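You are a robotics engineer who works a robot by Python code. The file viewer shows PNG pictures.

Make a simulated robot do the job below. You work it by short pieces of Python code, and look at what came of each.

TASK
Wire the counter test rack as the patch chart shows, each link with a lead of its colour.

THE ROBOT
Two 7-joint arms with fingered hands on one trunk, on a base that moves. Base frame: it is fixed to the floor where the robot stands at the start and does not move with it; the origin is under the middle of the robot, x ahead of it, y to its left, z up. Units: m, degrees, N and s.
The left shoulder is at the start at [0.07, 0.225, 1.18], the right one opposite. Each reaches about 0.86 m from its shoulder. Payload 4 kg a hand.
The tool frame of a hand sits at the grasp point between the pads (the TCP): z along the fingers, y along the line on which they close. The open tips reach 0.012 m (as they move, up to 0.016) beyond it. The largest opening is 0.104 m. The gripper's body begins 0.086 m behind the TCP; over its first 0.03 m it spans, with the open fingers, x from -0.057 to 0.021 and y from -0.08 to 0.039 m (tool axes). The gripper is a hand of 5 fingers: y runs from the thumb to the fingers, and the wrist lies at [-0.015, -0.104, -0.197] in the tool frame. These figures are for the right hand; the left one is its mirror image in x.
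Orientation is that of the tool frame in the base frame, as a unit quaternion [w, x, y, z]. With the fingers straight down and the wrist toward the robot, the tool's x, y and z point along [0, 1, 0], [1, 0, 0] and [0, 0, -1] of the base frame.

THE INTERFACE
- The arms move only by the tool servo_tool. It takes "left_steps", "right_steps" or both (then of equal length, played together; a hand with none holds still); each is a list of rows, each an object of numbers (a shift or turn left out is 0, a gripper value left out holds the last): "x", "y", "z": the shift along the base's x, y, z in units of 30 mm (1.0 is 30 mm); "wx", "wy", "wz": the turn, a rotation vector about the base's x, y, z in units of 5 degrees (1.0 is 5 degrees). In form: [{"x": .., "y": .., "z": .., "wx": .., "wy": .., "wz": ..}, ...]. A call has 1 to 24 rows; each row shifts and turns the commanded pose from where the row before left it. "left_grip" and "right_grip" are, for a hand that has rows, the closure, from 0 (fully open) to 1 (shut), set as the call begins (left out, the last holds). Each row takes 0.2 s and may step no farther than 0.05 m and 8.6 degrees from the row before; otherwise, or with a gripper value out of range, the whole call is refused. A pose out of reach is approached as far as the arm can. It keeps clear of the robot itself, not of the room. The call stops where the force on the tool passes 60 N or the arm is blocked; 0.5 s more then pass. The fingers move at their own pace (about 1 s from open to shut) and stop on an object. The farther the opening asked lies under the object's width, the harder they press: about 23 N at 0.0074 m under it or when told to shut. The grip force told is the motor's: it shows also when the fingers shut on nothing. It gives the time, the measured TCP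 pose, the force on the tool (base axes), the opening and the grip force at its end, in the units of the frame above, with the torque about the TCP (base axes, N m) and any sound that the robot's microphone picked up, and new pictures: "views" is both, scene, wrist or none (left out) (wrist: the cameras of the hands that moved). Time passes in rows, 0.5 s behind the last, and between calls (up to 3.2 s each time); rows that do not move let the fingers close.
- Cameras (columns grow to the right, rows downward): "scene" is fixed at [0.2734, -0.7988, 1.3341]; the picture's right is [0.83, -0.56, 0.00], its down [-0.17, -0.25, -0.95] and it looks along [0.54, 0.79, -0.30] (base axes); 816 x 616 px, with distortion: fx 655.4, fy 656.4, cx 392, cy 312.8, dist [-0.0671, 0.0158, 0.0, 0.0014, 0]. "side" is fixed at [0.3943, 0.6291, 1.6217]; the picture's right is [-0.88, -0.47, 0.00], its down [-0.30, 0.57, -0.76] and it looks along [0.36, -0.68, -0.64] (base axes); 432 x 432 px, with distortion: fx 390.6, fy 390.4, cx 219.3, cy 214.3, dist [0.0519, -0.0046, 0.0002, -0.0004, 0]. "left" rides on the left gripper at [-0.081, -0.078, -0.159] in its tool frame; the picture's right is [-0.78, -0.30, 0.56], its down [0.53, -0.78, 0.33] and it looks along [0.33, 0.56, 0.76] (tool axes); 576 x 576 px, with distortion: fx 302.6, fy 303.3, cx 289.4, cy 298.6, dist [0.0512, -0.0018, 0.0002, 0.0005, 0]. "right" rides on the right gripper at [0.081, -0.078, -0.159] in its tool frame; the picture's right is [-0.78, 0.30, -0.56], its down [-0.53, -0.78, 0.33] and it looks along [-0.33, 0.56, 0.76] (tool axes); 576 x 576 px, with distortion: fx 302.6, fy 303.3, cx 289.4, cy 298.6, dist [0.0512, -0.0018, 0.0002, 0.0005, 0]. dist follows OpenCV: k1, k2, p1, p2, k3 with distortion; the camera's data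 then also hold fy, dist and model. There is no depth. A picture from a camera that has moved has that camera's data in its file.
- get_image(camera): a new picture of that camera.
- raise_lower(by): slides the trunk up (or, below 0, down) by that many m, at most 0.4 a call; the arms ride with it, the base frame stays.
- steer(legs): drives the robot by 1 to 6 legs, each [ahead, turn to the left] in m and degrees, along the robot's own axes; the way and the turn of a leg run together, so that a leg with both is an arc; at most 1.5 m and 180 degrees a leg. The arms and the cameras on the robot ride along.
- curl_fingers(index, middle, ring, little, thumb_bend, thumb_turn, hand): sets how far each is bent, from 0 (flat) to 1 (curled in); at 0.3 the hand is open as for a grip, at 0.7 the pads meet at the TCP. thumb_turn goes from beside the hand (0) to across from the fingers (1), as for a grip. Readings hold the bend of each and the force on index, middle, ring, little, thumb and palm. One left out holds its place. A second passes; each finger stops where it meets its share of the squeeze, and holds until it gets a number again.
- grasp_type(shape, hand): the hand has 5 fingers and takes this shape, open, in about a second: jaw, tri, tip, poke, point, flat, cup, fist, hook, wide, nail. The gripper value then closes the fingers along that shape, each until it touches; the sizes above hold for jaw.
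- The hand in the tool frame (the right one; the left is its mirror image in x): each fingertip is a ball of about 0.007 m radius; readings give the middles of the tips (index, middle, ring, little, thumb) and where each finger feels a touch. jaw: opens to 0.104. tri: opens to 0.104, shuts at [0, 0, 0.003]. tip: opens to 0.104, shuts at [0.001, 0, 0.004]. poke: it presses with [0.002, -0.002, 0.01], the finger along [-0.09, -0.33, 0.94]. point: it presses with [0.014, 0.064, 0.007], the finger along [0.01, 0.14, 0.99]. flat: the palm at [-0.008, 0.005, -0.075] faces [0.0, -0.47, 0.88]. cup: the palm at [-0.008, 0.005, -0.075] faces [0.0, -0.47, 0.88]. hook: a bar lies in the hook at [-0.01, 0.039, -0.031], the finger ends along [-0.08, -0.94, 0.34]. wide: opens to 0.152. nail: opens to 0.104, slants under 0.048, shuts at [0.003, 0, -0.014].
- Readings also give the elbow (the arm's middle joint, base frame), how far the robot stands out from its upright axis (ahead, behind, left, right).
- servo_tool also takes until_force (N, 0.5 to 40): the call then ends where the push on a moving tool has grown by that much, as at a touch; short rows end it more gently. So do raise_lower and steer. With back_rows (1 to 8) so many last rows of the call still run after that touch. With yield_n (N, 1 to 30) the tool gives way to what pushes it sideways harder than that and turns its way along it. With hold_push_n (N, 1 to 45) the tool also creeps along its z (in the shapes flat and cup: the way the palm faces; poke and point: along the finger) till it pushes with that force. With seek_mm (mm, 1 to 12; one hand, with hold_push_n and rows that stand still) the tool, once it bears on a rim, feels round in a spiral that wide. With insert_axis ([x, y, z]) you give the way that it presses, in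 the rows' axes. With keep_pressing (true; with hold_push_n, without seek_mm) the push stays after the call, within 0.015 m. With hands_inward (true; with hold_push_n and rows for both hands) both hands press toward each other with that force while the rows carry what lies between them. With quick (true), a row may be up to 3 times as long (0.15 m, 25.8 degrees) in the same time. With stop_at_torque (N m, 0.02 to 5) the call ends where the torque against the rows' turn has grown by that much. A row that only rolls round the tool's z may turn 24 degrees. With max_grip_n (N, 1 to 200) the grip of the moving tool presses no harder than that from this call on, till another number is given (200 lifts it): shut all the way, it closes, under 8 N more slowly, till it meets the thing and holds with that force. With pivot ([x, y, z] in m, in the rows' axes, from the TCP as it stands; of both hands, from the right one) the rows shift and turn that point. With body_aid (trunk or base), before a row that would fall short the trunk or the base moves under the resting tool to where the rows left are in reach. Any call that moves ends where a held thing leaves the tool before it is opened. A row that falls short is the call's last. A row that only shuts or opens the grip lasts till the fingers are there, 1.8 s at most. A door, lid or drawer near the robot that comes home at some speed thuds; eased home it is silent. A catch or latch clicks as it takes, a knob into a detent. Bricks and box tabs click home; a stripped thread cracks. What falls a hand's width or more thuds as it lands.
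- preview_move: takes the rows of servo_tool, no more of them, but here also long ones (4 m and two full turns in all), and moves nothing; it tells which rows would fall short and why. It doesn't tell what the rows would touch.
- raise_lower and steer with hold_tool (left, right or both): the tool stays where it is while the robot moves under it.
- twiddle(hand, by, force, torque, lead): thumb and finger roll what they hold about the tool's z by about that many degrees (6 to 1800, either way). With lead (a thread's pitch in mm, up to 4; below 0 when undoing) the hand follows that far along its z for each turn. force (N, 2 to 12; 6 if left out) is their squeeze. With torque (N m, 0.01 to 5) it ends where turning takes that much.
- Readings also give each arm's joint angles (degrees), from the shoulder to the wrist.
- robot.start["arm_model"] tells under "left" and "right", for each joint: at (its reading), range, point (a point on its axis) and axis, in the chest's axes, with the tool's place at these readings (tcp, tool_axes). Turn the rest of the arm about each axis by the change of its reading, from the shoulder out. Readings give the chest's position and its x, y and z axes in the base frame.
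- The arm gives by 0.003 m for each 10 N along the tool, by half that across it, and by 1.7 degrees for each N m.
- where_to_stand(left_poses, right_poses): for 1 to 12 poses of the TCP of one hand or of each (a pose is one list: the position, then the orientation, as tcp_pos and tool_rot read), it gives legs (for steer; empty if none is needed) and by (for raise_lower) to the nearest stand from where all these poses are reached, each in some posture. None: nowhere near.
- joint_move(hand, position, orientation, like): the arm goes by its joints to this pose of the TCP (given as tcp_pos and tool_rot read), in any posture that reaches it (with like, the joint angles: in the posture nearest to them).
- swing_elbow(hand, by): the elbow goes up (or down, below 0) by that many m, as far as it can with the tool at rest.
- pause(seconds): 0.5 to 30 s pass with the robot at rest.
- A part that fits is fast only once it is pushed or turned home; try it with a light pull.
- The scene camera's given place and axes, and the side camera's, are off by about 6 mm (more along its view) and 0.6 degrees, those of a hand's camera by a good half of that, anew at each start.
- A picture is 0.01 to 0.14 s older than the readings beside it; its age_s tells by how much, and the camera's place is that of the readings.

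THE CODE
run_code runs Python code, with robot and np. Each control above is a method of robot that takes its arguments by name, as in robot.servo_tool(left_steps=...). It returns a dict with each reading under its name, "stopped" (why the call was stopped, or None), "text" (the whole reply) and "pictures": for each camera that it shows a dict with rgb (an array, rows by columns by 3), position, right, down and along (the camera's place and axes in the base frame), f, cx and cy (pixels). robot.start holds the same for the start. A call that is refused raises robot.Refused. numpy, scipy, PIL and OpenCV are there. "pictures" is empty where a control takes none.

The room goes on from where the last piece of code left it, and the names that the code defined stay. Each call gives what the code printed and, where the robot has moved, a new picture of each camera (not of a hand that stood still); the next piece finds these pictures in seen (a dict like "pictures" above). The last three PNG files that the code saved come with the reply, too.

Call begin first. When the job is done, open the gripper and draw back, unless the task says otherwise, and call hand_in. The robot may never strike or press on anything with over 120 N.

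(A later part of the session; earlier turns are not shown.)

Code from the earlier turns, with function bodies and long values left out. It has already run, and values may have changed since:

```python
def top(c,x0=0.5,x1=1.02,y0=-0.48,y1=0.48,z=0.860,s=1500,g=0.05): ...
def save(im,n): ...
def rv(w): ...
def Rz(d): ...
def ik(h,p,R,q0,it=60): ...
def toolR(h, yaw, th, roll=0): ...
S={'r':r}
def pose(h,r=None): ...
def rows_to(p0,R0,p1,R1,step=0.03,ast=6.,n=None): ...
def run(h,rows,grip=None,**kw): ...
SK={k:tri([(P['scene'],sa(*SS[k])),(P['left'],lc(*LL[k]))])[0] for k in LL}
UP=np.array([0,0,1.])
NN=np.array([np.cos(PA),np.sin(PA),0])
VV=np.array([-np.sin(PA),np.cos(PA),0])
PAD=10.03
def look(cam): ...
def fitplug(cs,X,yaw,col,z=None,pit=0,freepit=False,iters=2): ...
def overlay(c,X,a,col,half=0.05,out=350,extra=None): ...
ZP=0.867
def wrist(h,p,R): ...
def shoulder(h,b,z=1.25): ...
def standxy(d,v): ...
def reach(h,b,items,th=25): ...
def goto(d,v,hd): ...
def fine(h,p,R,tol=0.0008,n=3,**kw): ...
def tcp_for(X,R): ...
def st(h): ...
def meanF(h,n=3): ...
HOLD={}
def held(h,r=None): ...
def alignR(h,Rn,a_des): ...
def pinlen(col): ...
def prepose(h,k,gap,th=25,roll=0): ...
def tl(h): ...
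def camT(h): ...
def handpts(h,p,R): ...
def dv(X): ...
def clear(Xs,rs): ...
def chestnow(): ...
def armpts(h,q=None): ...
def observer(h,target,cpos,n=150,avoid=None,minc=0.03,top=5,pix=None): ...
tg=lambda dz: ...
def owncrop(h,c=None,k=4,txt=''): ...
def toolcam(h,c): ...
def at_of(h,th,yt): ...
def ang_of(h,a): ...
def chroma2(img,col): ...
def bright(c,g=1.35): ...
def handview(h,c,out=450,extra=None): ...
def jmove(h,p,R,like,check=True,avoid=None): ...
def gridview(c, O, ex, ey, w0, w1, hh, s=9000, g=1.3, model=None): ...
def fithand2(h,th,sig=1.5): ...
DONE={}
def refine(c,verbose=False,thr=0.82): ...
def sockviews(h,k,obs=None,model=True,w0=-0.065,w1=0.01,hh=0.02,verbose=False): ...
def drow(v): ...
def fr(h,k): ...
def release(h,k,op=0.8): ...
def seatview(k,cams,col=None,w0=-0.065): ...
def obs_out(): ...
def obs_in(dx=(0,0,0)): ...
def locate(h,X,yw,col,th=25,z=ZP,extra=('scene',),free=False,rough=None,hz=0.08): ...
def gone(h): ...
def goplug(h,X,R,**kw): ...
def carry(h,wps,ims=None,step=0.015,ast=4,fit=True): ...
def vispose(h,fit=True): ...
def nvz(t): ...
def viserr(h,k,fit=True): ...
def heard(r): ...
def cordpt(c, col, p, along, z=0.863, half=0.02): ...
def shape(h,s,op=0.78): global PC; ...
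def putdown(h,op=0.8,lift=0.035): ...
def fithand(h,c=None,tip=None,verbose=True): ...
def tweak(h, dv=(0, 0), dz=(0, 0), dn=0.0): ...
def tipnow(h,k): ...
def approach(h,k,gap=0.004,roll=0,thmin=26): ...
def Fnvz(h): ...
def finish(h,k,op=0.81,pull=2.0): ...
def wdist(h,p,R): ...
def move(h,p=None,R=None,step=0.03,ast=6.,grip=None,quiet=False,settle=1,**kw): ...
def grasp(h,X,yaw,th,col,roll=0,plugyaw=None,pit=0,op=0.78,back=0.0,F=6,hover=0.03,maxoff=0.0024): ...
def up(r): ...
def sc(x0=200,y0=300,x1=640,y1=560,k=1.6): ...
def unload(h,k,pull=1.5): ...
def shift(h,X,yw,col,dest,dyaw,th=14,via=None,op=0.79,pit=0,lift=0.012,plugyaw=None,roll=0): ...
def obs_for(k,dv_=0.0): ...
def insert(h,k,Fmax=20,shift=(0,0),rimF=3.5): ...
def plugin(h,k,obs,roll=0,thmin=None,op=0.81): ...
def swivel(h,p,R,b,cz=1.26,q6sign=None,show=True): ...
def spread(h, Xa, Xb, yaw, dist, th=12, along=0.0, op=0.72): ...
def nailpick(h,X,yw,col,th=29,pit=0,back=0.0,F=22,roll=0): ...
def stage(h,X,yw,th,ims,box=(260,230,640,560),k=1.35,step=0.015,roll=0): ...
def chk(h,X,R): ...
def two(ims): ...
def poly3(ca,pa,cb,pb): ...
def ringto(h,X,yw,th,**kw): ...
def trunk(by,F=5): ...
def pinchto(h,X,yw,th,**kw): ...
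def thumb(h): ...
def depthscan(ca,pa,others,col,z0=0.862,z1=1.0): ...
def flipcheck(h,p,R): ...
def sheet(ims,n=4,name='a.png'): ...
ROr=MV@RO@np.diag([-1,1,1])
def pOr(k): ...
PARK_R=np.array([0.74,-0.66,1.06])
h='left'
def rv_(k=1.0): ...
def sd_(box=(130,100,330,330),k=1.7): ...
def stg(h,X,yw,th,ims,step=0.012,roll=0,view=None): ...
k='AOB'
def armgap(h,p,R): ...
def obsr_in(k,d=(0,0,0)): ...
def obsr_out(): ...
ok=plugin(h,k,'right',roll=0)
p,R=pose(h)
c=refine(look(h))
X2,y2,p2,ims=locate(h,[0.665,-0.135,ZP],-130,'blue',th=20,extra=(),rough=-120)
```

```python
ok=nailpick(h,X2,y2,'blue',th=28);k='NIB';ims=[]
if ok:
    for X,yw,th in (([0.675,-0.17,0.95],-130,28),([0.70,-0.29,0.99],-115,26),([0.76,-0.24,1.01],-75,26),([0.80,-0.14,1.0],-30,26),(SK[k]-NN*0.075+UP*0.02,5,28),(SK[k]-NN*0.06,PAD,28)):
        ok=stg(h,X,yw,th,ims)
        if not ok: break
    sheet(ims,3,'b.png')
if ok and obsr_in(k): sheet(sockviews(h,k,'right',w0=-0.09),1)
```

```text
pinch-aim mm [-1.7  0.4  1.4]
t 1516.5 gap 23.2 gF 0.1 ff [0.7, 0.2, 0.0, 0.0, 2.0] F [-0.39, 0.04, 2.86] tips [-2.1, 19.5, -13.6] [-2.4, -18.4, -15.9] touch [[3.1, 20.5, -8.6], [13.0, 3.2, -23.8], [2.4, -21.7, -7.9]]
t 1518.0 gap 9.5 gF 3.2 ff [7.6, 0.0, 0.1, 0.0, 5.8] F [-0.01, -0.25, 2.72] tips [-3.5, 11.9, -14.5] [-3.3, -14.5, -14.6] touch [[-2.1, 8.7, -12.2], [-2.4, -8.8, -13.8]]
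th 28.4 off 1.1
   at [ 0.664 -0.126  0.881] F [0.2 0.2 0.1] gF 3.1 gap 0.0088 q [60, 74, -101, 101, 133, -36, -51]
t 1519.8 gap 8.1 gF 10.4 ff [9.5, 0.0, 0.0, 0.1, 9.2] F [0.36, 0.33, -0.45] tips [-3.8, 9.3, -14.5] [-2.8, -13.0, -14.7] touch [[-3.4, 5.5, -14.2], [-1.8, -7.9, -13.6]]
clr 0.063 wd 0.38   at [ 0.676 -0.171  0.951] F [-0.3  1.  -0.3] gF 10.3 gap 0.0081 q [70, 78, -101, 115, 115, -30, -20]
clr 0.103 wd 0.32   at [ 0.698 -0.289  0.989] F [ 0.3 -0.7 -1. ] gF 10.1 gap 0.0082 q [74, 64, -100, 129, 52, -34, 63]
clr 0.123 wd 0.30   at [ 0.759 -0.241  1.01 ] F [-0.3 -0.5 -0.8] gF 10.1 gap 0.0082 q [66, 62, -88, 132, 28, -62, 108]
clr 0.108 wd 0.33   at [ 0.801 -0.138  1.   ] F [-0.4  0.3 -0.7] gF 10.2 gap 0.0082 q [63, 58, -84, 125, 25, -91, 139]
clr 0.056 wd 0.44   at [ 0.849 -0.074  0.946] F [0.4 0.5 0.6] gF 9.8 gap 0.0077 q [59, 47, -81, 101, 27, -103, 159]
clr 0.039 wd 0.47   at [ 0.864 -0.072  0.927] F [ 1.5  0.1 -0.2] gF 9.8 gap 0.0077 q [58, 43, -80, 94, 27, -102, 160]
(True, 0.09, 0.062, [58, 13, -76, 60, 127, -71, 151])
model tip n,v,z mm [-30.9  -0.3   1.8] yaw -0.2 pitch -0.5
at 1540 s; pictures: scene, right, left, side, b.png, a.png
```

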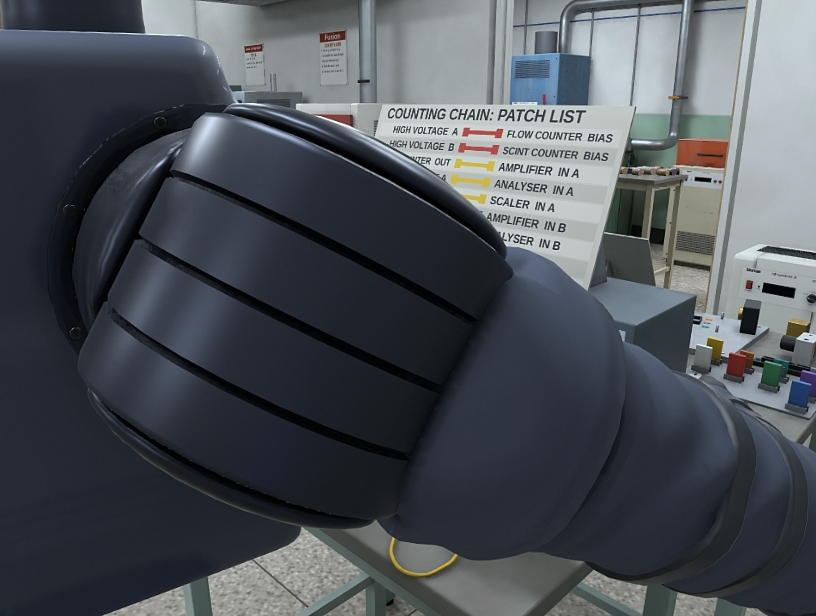

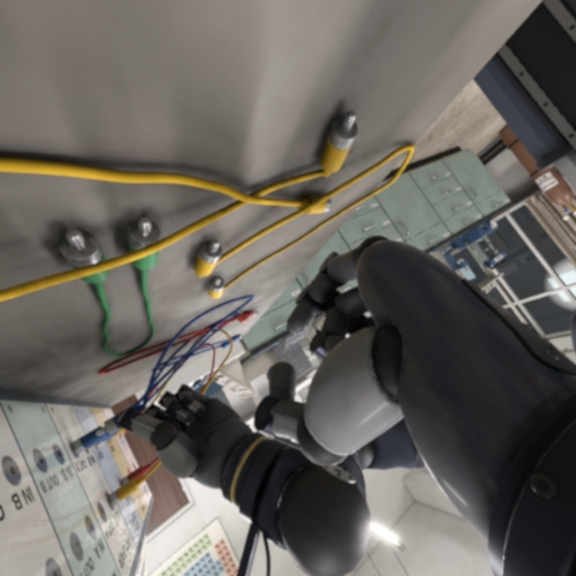

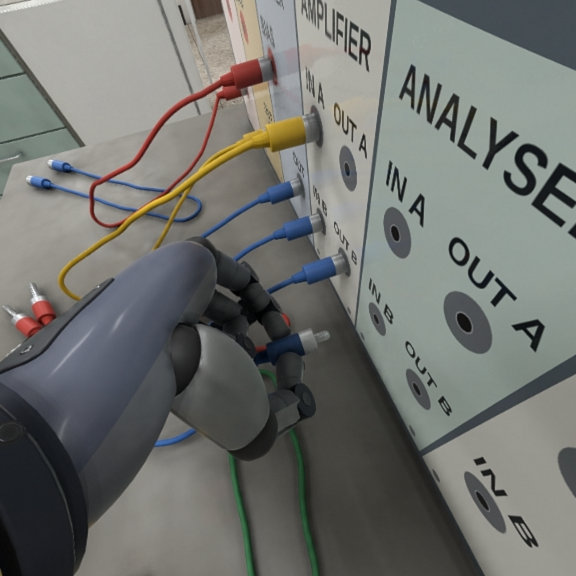

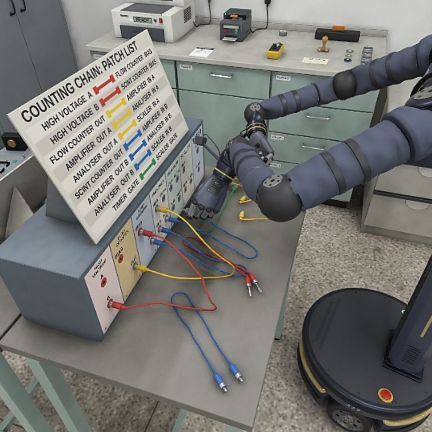

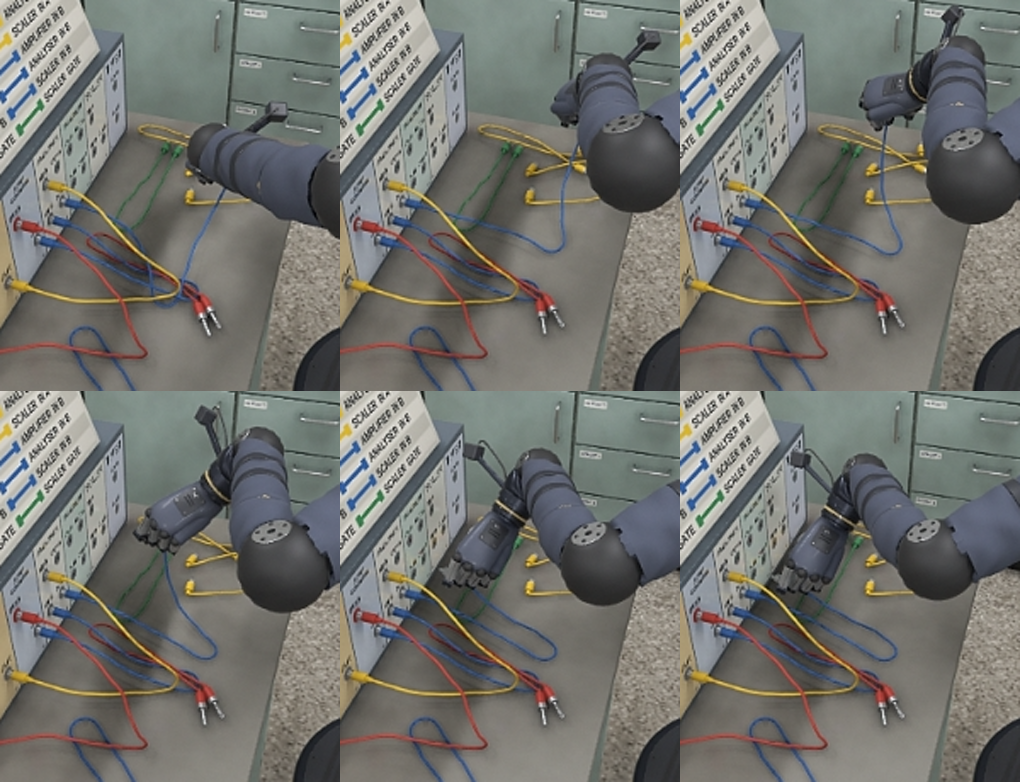

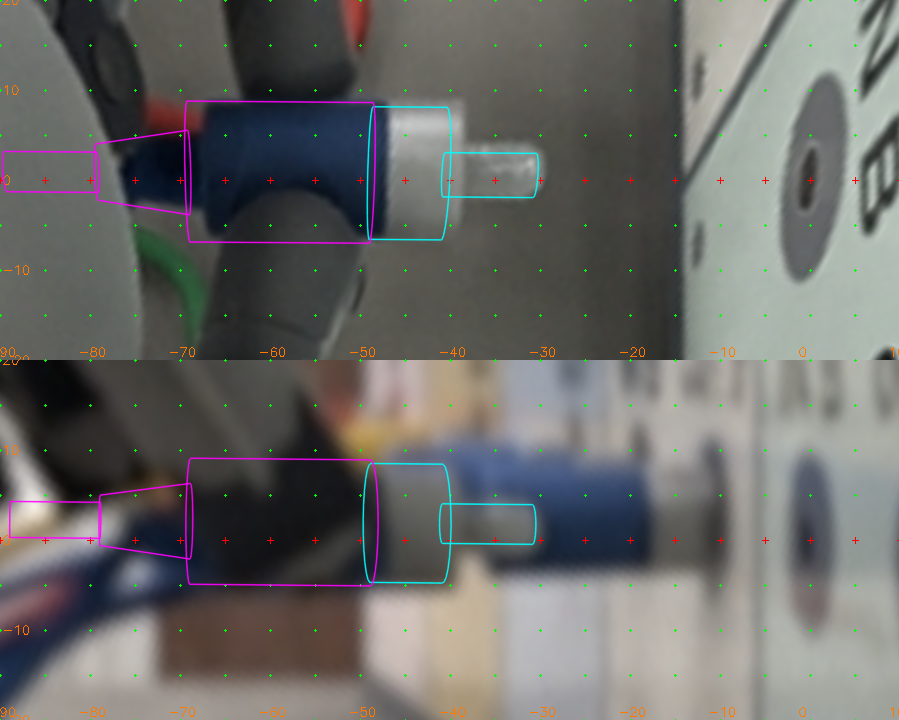

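```python
tweak(h,dv=(0.4,0.4),dz=(0.0,-0.2),dn=1.8)
ok=plugin(h,k,'right',roll=0);print(ok,DONE,S['r']['left_joint angles'])
```

```text
now th 28.1 yt -0.1 off 1.2 y -0.5
model tip n,v,z mm [-3.2 -0.2  1.5] yaw 0.3 pitch -0.0
   >> heard: snap
-3.7(0.1,0.4)/-0.3 -3.2(-0.1,0.6)/-0.4 -1.0(-0.6,-0.6)/0.2 -0.3(1.1,0.3)/0.1 1.3(-1.1,-1.7)/2.3 2.8(0.6,0.6)/2.2 3.7(0.8,-0.1)/4.6 5.3(-0.3,-1.0)/7.5 4.7(0.1,0.7)/8.8 7.0(-0.3,0.4)/10.7 [9.3/8.7] [10.8/9.2] [11.1/11.9]
snap True F [-11.9   0.6  -0.4]
tip n,v,z [ 8.1  0.6 -1.6] F n,v,z [ 2.  -0.2  0.4] gF 21.3 gap 0.0071
t 1561.4 gap 19.3 gF 0.0 ff [1.7, 0.0, 0.0, 0.0, 0.0] F [-0.14, -0.74, 0.58] tips [-3.3, 16.6, -12.6] [-2.8, -18.6, -15.1] touch [[1.9, 41.1, -21.8], '--']
True {'AIB': 'blue', 'SO': 'blue', 'AIA': 'yellow', 'FO': 'yellow', 'SB': 'red', 'HVB': 'red', 'AOB': 'blue', 'NIB': 'blue'} [61.7, 43.8, -78.3, 96.1, 29.6, -106.5, 158.1]
at 1564 s; pictures: scene, left, side, a.png
```

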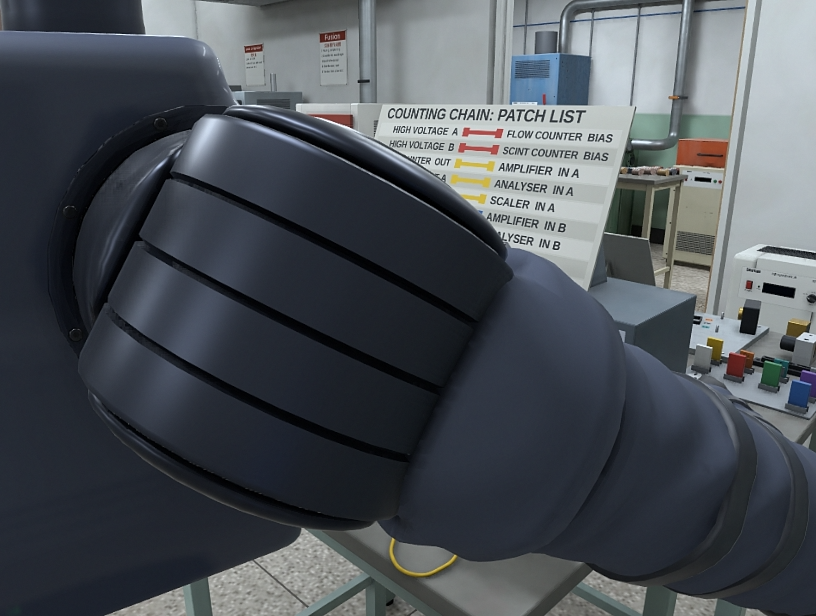

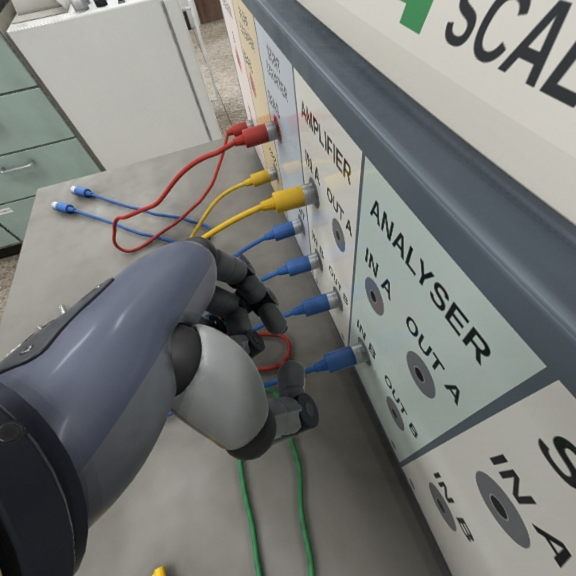

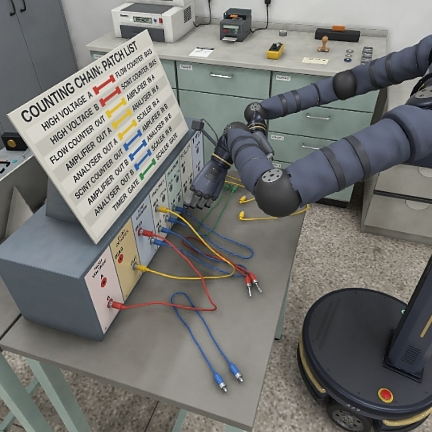

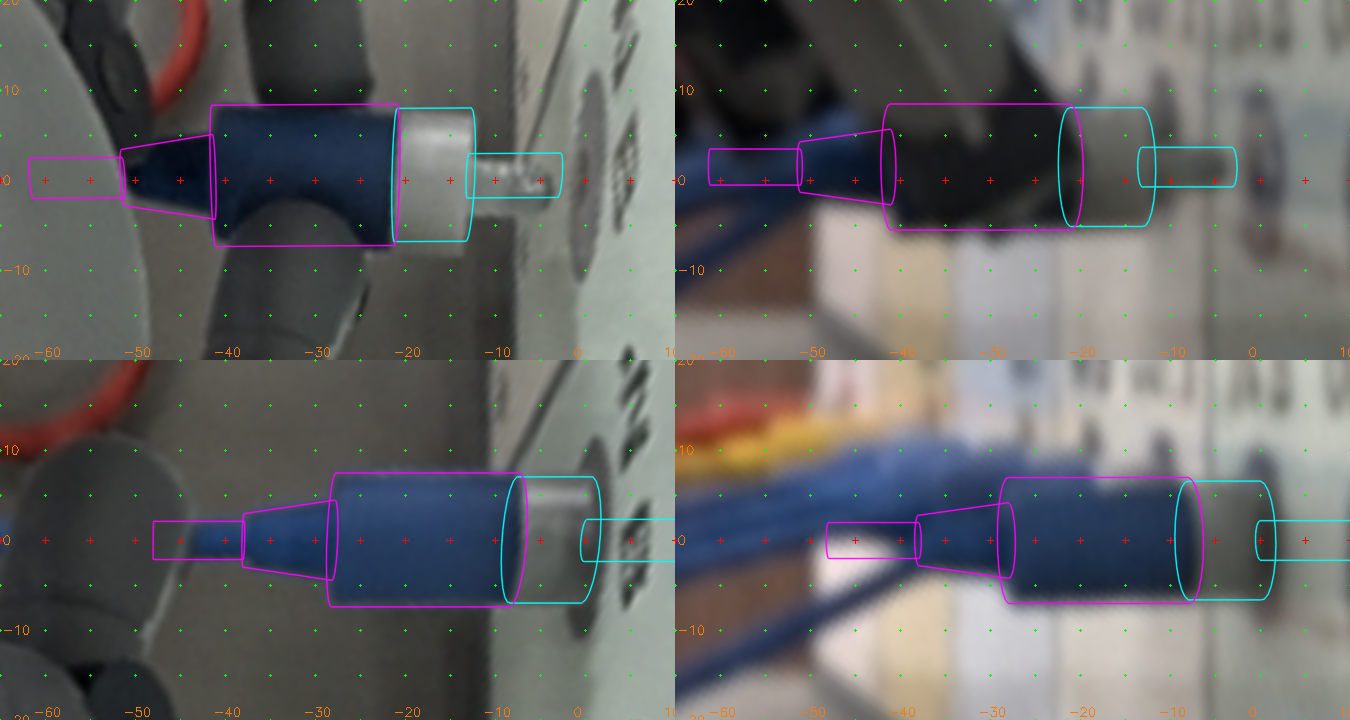

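```python
def leave(h,d=None):
    p,R=pose(h);move(h,p+(d if d is not None else -VV*0.03+UP*0.02-NN*0.025),R,until_force=4,quiet=True)
obsr_out();leave(h)
move(h,[0.78,-0.13,1.0],toolR(h,-40,24))
X2,y2,p2,ims=locate(h,[0.77,-0.183,ZP],-78,'yellow',th=24,extra=(),rough=-75);sheet(ims,2);print(S['r']['left_joint angles'])
```

```text
left at [ 0.7813 -0.1302  0.9998] err 1.3mm 0.2deg F [-0.1, 1.0, -0.6] q [63, 67, -83, 131, 26, -83, 129] elb z 1.22
plug [ 0.7659 -0.1813  0.867 ] yaw -74.8 pit 0.0 rms 0.26 d 0.177 v -0.138
[58.6, 76.9, -91.3, 123.6, 23.4, -40.2, 101.4]
at 1574 s; pictures: scene, right, left, side, a.png
```

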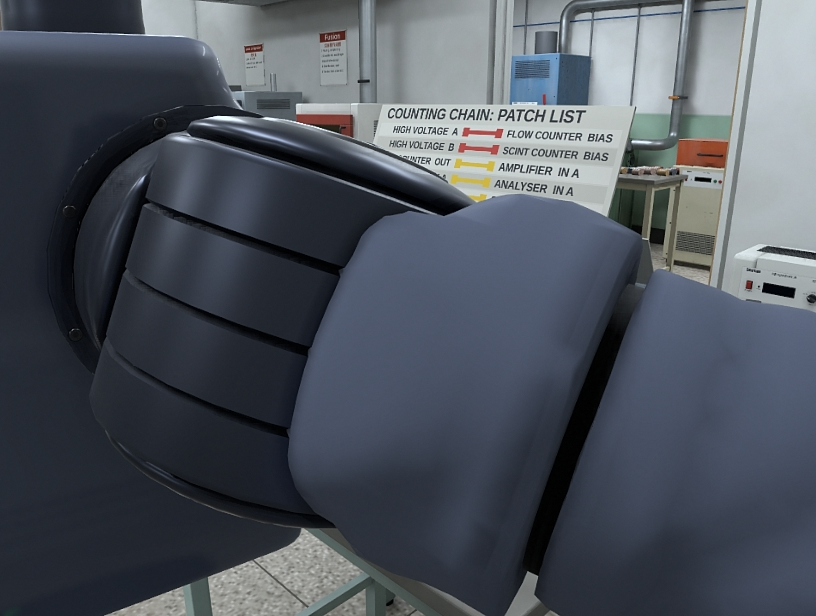

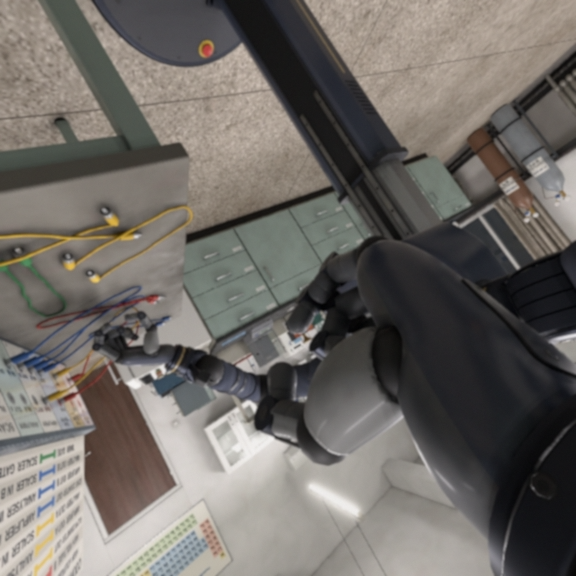

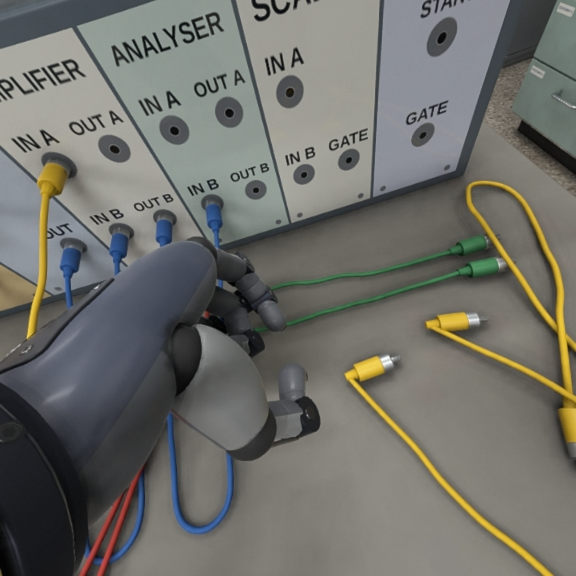

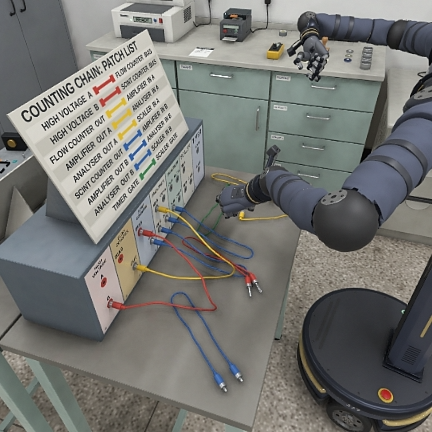

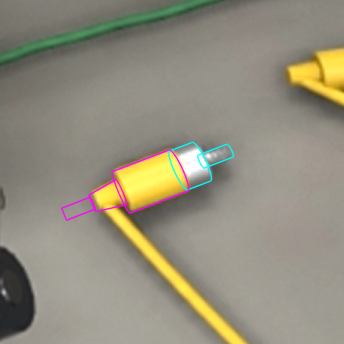

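```python
trunk(0.03,8)
ok=nailpick(h,X2,y2,'yellow',th=27,back=-0.002);k='AOA';ims=[]
if ok:
    for X,yw,th in (([0.775,-0.165,0.95],-65,27),([0.79,-0.11,1.02],-30,27),(SK[k]-NN*0.08+UP*0.02-VV*0.02,0,27),(SK[k]-NN*0.06,PAD,27)):
        ok=stg(h,X,yw,th,ims)
        if not ok: break
    sheet(ims,2,'b.png')
if ok and obsr_in(k): sheet(sockviews(h,k,'right',w0=-0.09),1)
```

```text
pinch-aim mm [-0.   0.7  1.5]
t 1583.6 gap 22.8 gF 0.0 ff [1.1, 0.1, 0.0, 0.0, 1.6] F [-0.38, -0.02, 4.62] tips [-2.1, 18.7, -12.4] [-2.0, -19.7, -15.1] touch [[3.0, 19.3, -8.2], [1.8, -22.1, -7.6]]
t 1585.5 gap 8.8 gF 5.8 ff [8.6, 0.0, 0.0, 0.0, 7.9] F [-0.45, 0.25, 4.17] tips [-2.5, 10.3, -13.8] [-3.2, -12.8, -15.3] touch [[-2.8, 6.8, -13.3], [-3.3, -9.7, -13.0]]
th 26.9 off 1.0
   at [ 0.765 -0.183  0.881] F [ 1.1  0.2 -0.2] gF 2.8 gap 0.0072 q [46, 62, -91, 111, 3, -39, 118]
t 1587.4 gap 7.6 gF 10.0 ff [9.8, 0.1, 0.1, 0.0, 9.9] F [-0.11, 0.17, -0.03] tips [-3.0, 10.3, -12.2] [-3.2, -12.8, -15.3] touch [[-3.1, 5.4, -14.4], [-3.7, -8.2, -13.6]]
clr 0.063 wd 0.35   at [ 0.777 -0.161  0.951] F [ 0.2  0.  -0.3] gF 9.9 gap 0.0075 q [52, 67, -88, 120, 13, -51, 118]
clr 0.111 wd 0.33   at [ 0.79  -0.112  1.019] F [-0.8  0.  -0.3] gF 10.3 gap 0.0075 q [57, 64, -80, 126, 22, -87, 137]
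clr 0.058 wd 0.41   at [ 0.84  -0.049  1.016] F [-0.1  0.2 -0.6] gF 9.3 gap 0.0075 q [58, 54, -75, 108, 28, -102, 150]
clr 0.042 wd 0.45   at [ 0.857 -0.023  0.992] F [-0.2  0.3  0.1] gF 10.1 gap 0.0075 q [57, 50, -74, 98, 28, -103, 154]
(True, 0.105, 0.089, [60, 8, -77, 60, 126, -67, 155])
right at [ 0.8051 -0.3251  1.0362] err 5.2mm 0.2deg F [0.5, -0.6, -1.0] q [61, 20, -74, 67, 128, -74, 155] elb z 1.16
model tip n,v,z mm [-30.8   0.2   0.4] yaw -0.1 pitch 0.3
at 1604 s; pictures: scene, right, left, side, b.png, a.png
```

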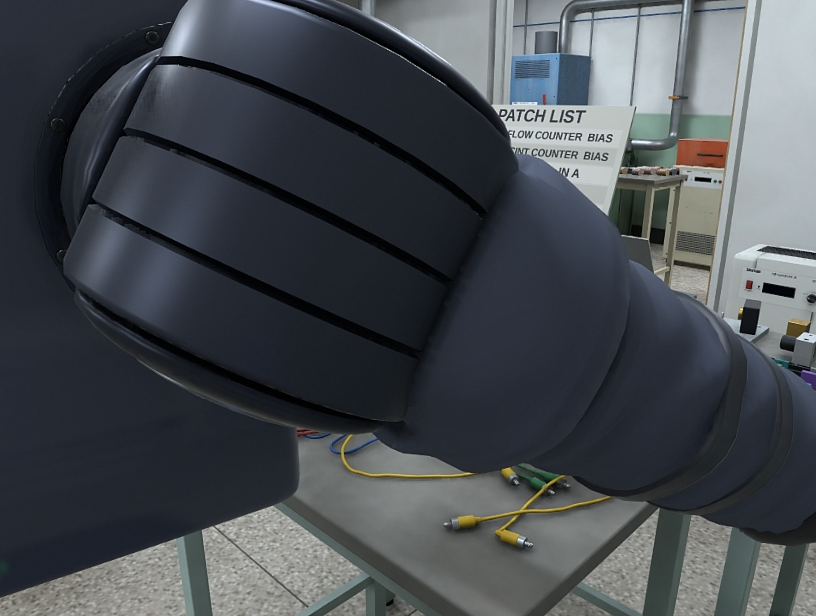

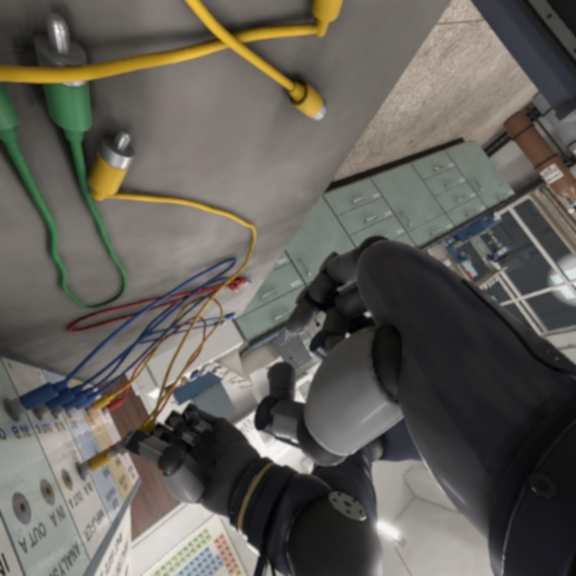

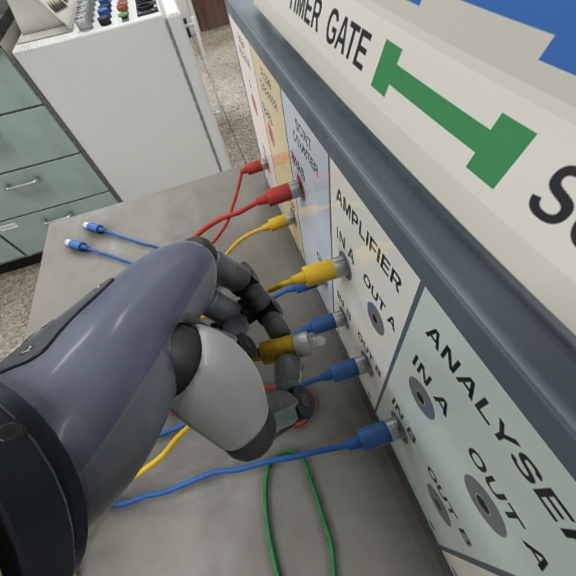

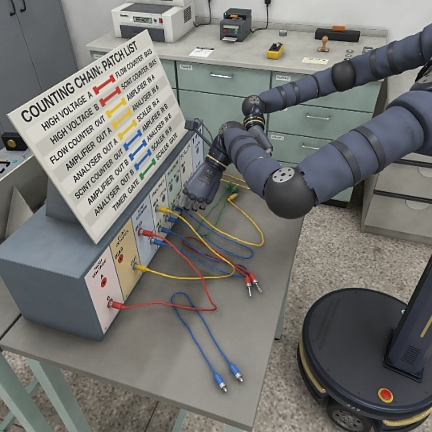

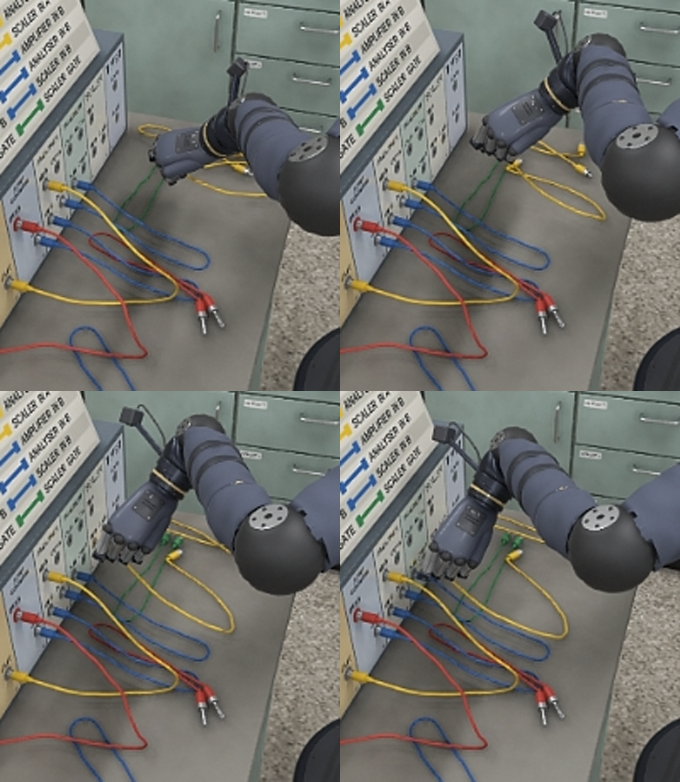

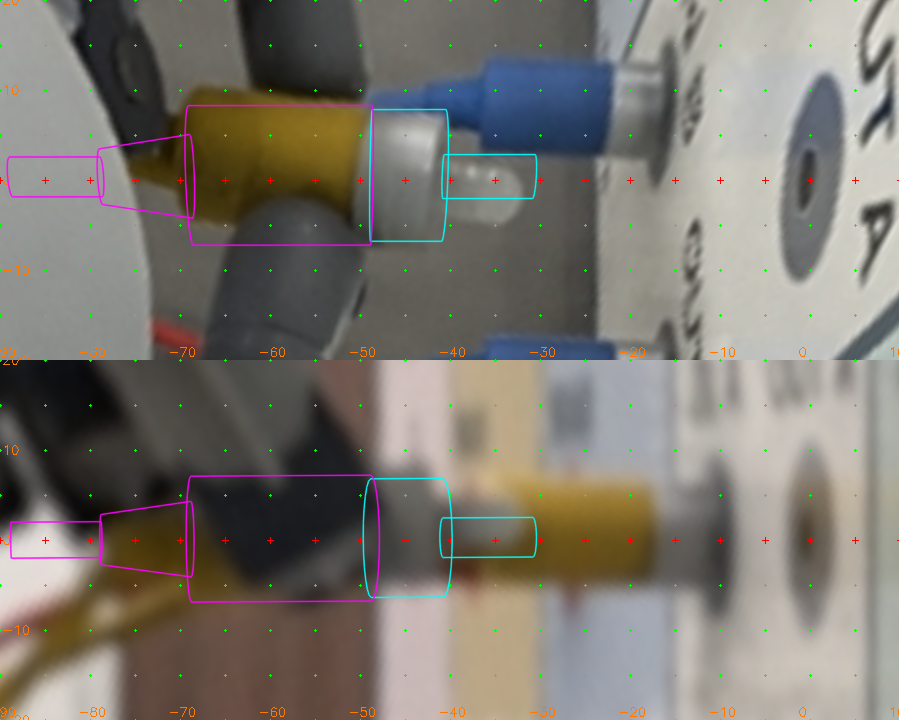

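```python
tweak(h,dv=(-2.3,2.7),dz=(1.7,-1.0),dn=-1.2)
print(approach(h,k,gap=0.012,thmin=20),S['r']['left_joint angles'])
sheet(sockviews(h,k,'right',w0=-0.075),1)
```

```text
now th 23.3 yt -8.3 off 0.8 y 0.0
True [60.5, 43.8, -72.9, 86.4, 31.8, -106.9, 153.4]
model tip n,v,z mm [-11.7  -0.3   0.6] yaw 0.1 pitch 0.3
at 1607 s; pictures: scene, left, side, a.png
```

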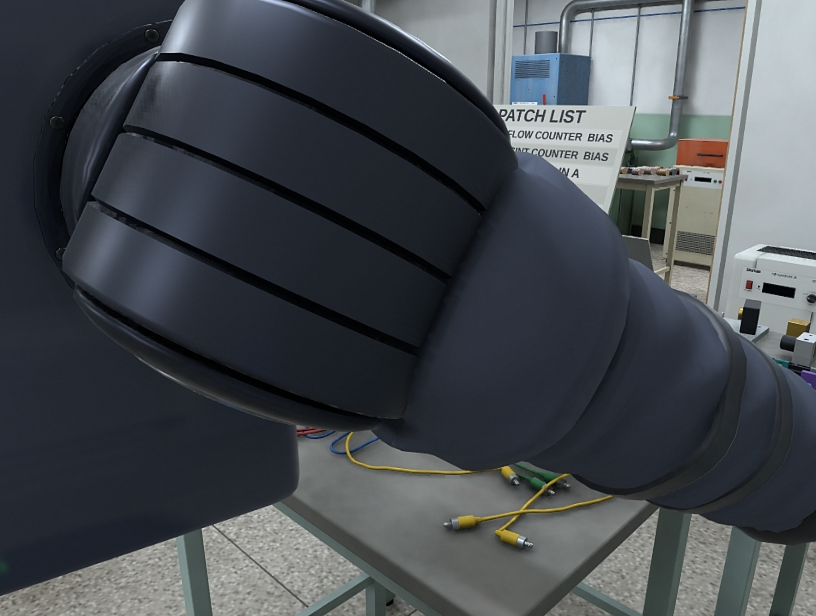

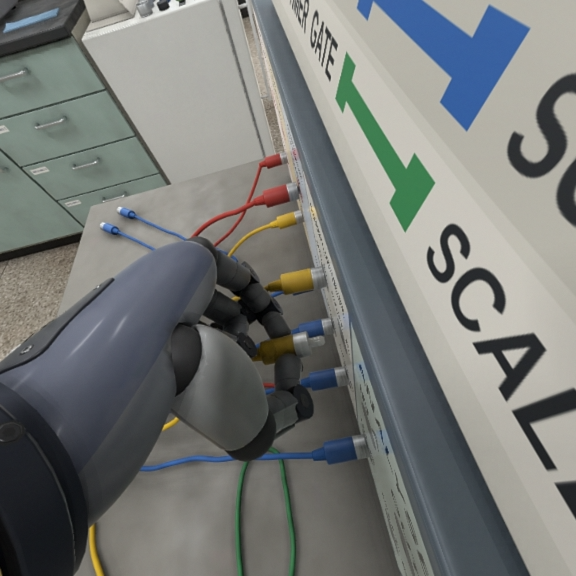

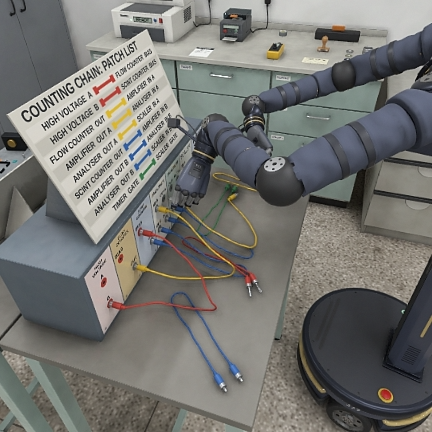

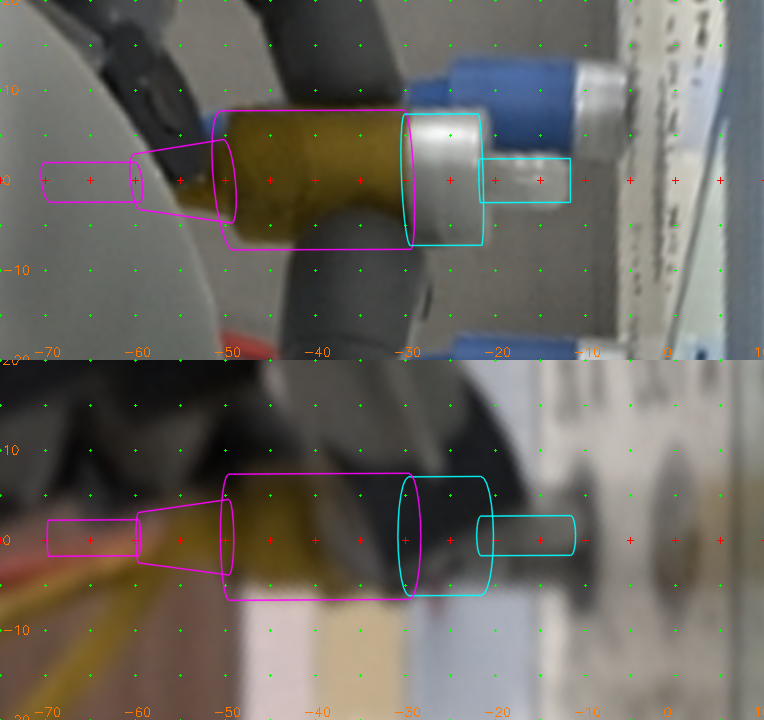

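```python
def plugin2(h,k,obs,dyaw=0,dpit=0,gap=0.004,op=0.81):
    th=HOLD[h]['th0'];pp,Rp=prepose(h,k,gap,th,0);tip=SK[k]-NN*gap;W=rv(UP*np.radians(dyaw))@rv(-VV*np.radians(dpit));pp=tip+W@(pp-tip);Rp=W@Rp
    A,rr=handpts(h,pp+NN*(gap+pinlen(HOLD[h]['col'])-0.018),Rp);cl=clear(A,rr);print('seated clearances',np.round(cl*1e3).astype(int).tolist())
    if cl[-1]<0.004: print('camera too near');return False
    t,_=tipnow(h,k)
    for g in ([0.010,0] if t[0]<-gap-0.012 else [0]):
        p0,R0=pose(h);r=run(h,rows_to(p0,R0,pp-NN*g,Rp,0.006,2)+[{},{}],until_force=3)
        if r['stopped']: tl(h);return False
    for i in range(3):
        t,_=tipnow(h,k);e=t-[-gap,0,0]
        if np.abs(e[1:]).max()<0.0007 and abs(e[0])<0.0015: break
        run(h,[drow(-0.8*(NN*e[0]+VV*e[1]+UP*e[2])),{},{}])
    ims=sockviews(h,k,obs);ok=insert(h,k)
    if ok: finish(h,k,op=op);ims+=seatview(k,[h]+([obs] if obs else []))
    else: tl(h);ims+=sockviews(h,k,obs)
    sheet(ims,2);return ok
ok=plugin2(h,k,'right',dyaw=-4,dpit=1.5,op=0.82);print(ok,DONE,S['r']['left_joint angles'])
```

```text
seated clearances [0, -3, 18, 38, 63, 61, 21, 70, 12, 19, 37, 86, 18]
model tip n,v,z mm [-4.6  0.6  0.8] yaw -4.2 pitch 1.4
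   >> heard: snap
-4.6(0.6,0.8)/0.0 -4.4(1.2,1.3)/0.8 -3.6(0.4,-0.4)/0.5 -1.2(0.4,0.2)/1.2 -0.9(-0.3,-1.0)/1.7 0.4(0.9,-1.5)/2.8 1.3(0.5,-0.9)/4.7 1.9(-0.0,-0.4)/6.1 2.3(0.6,0.4)/5.8 3.1(-0.7,-0.7)/8.2 4.4(0.1,-0.5)/11.0 [7.4/8.9] [8.7/10.5] [9.8/13.2] [9.9/14.9] [11.1/16.4]
snap True F [-16.4  -0.5  -2.4]
tip n,v,z [ 7.2 -1.3 -0.5] F n,v,z [ 3.1 -0.7  0.2] gF 22.1 gap 0.0061
t 1636.1 gap 19.8 gF 0.0 ff [5.3, 0.0, 0.0, 0.0, 0.0] F [0.83, -3.01, 1.03] tips [-3.0, 16.7, -14.0] [-3.0, -18.5, -14.9] touch [[-0.8, 42.0, -18.8], '--']
True {'AIB': 'blue', 'SO': 'blue', 'AIA': 'yellow', 'FO': 'yellow', 'SB': 'red', 'HVB': 'red', 'AOB': 'blue', 'NIB': 'blue', 'AOA': 'yellow'} [62.1, 48.8, -70.9, 96.4, 33.1, -109.9, 151.1]
at 1639 s; pictures: scene, left, side, a.png
```

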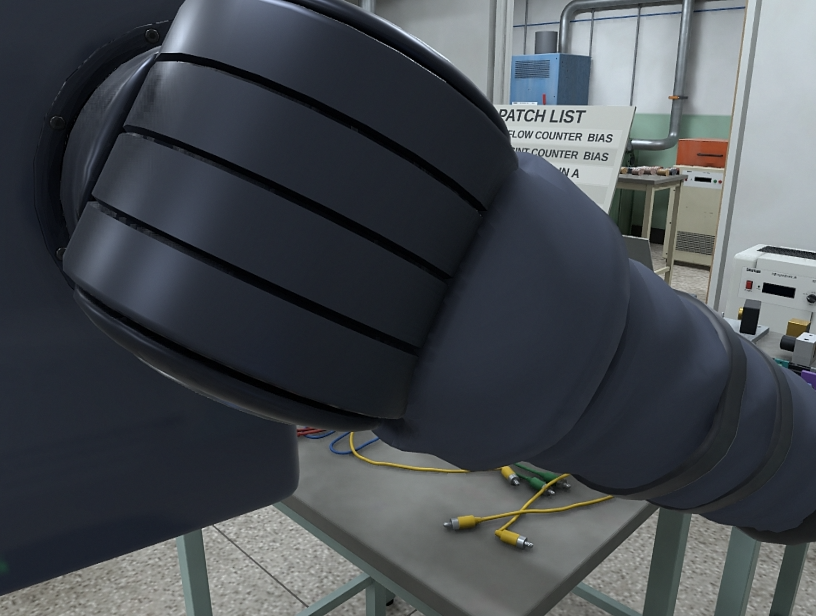

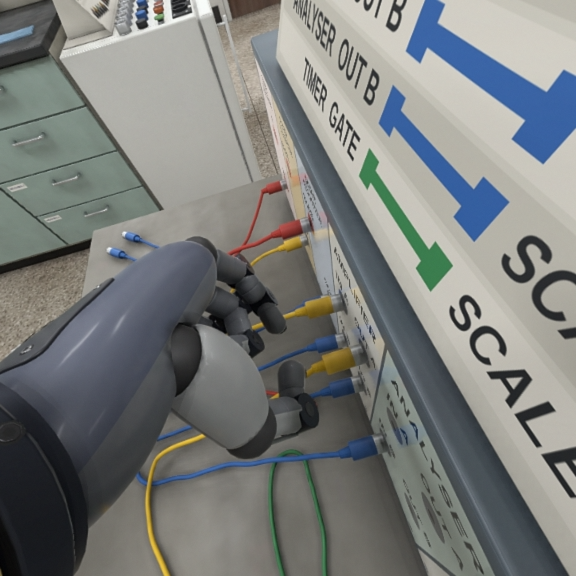

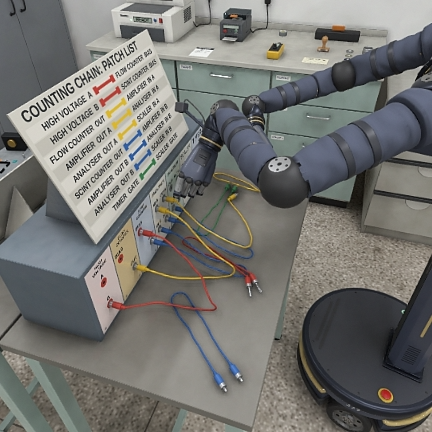

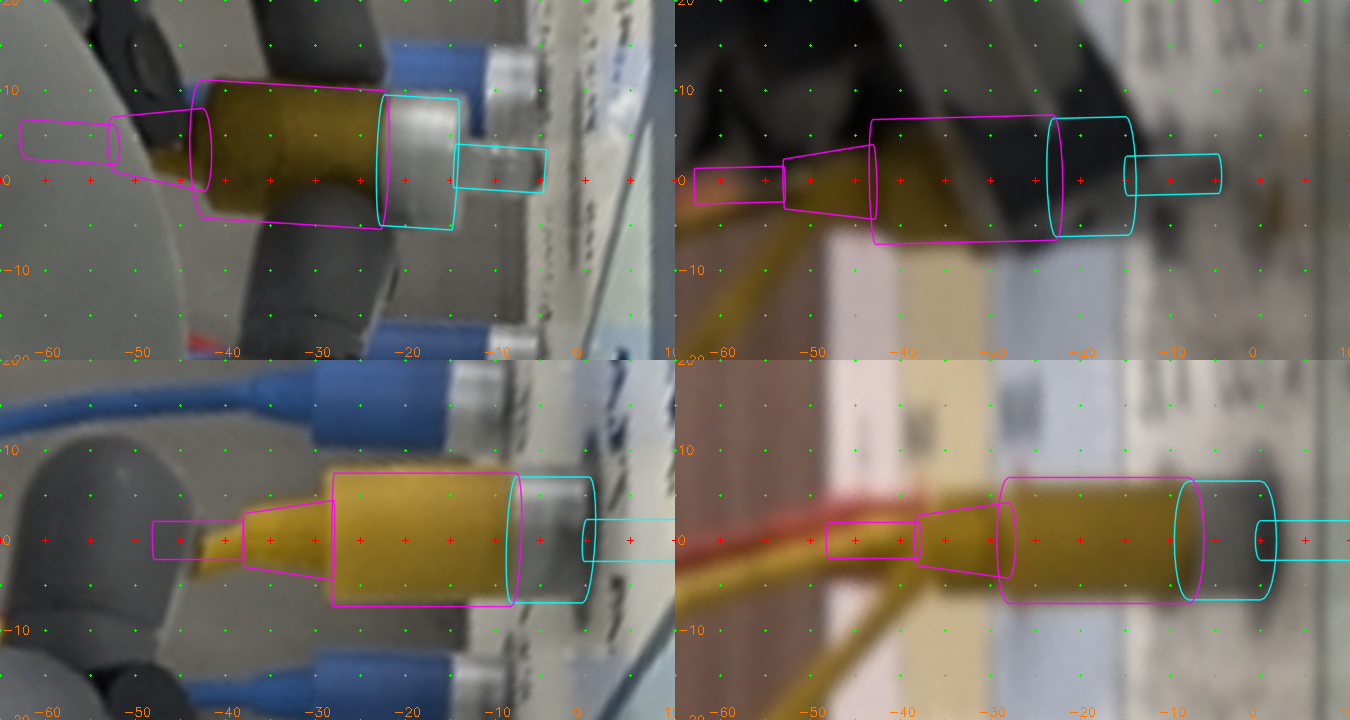

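```python
obsr_out();leave(h)
move(h,[0.80,-0.13,1.05],toolR(h,-35,22))
X2,y2,p2,ims=locate(h,[0.822,-0.245,ZP],-100,'yellow',th=16,extra=(),rough=-85,hz=0.1);print(S['r']['left_joint angles'])
c=refine(look(h));save(top(c,0.68,0.95,-0.42,-0.1,z=0.865,s=3000,g=0.02),'b.png');sheet(ims,2)
```

```text
left at [ 0.7994 -0.1307  1.0515] err 1.8mm 0.4deg F [-0.9, 0.3, 0.3] q [69, 62, -82, 128, 33, -92, 129] elb z 1.25
plug [ 0.832  -0.2489  0.867 ] yaw -104.2 pit 0.0 rms 0.24 d 0.124 v -0.216
[67.1, 60.1, -93.8, 112.3, 34.3, -46.8, 85.5]
at 1650 s; pictures: scene, right, left, side, b.png, a.png
```

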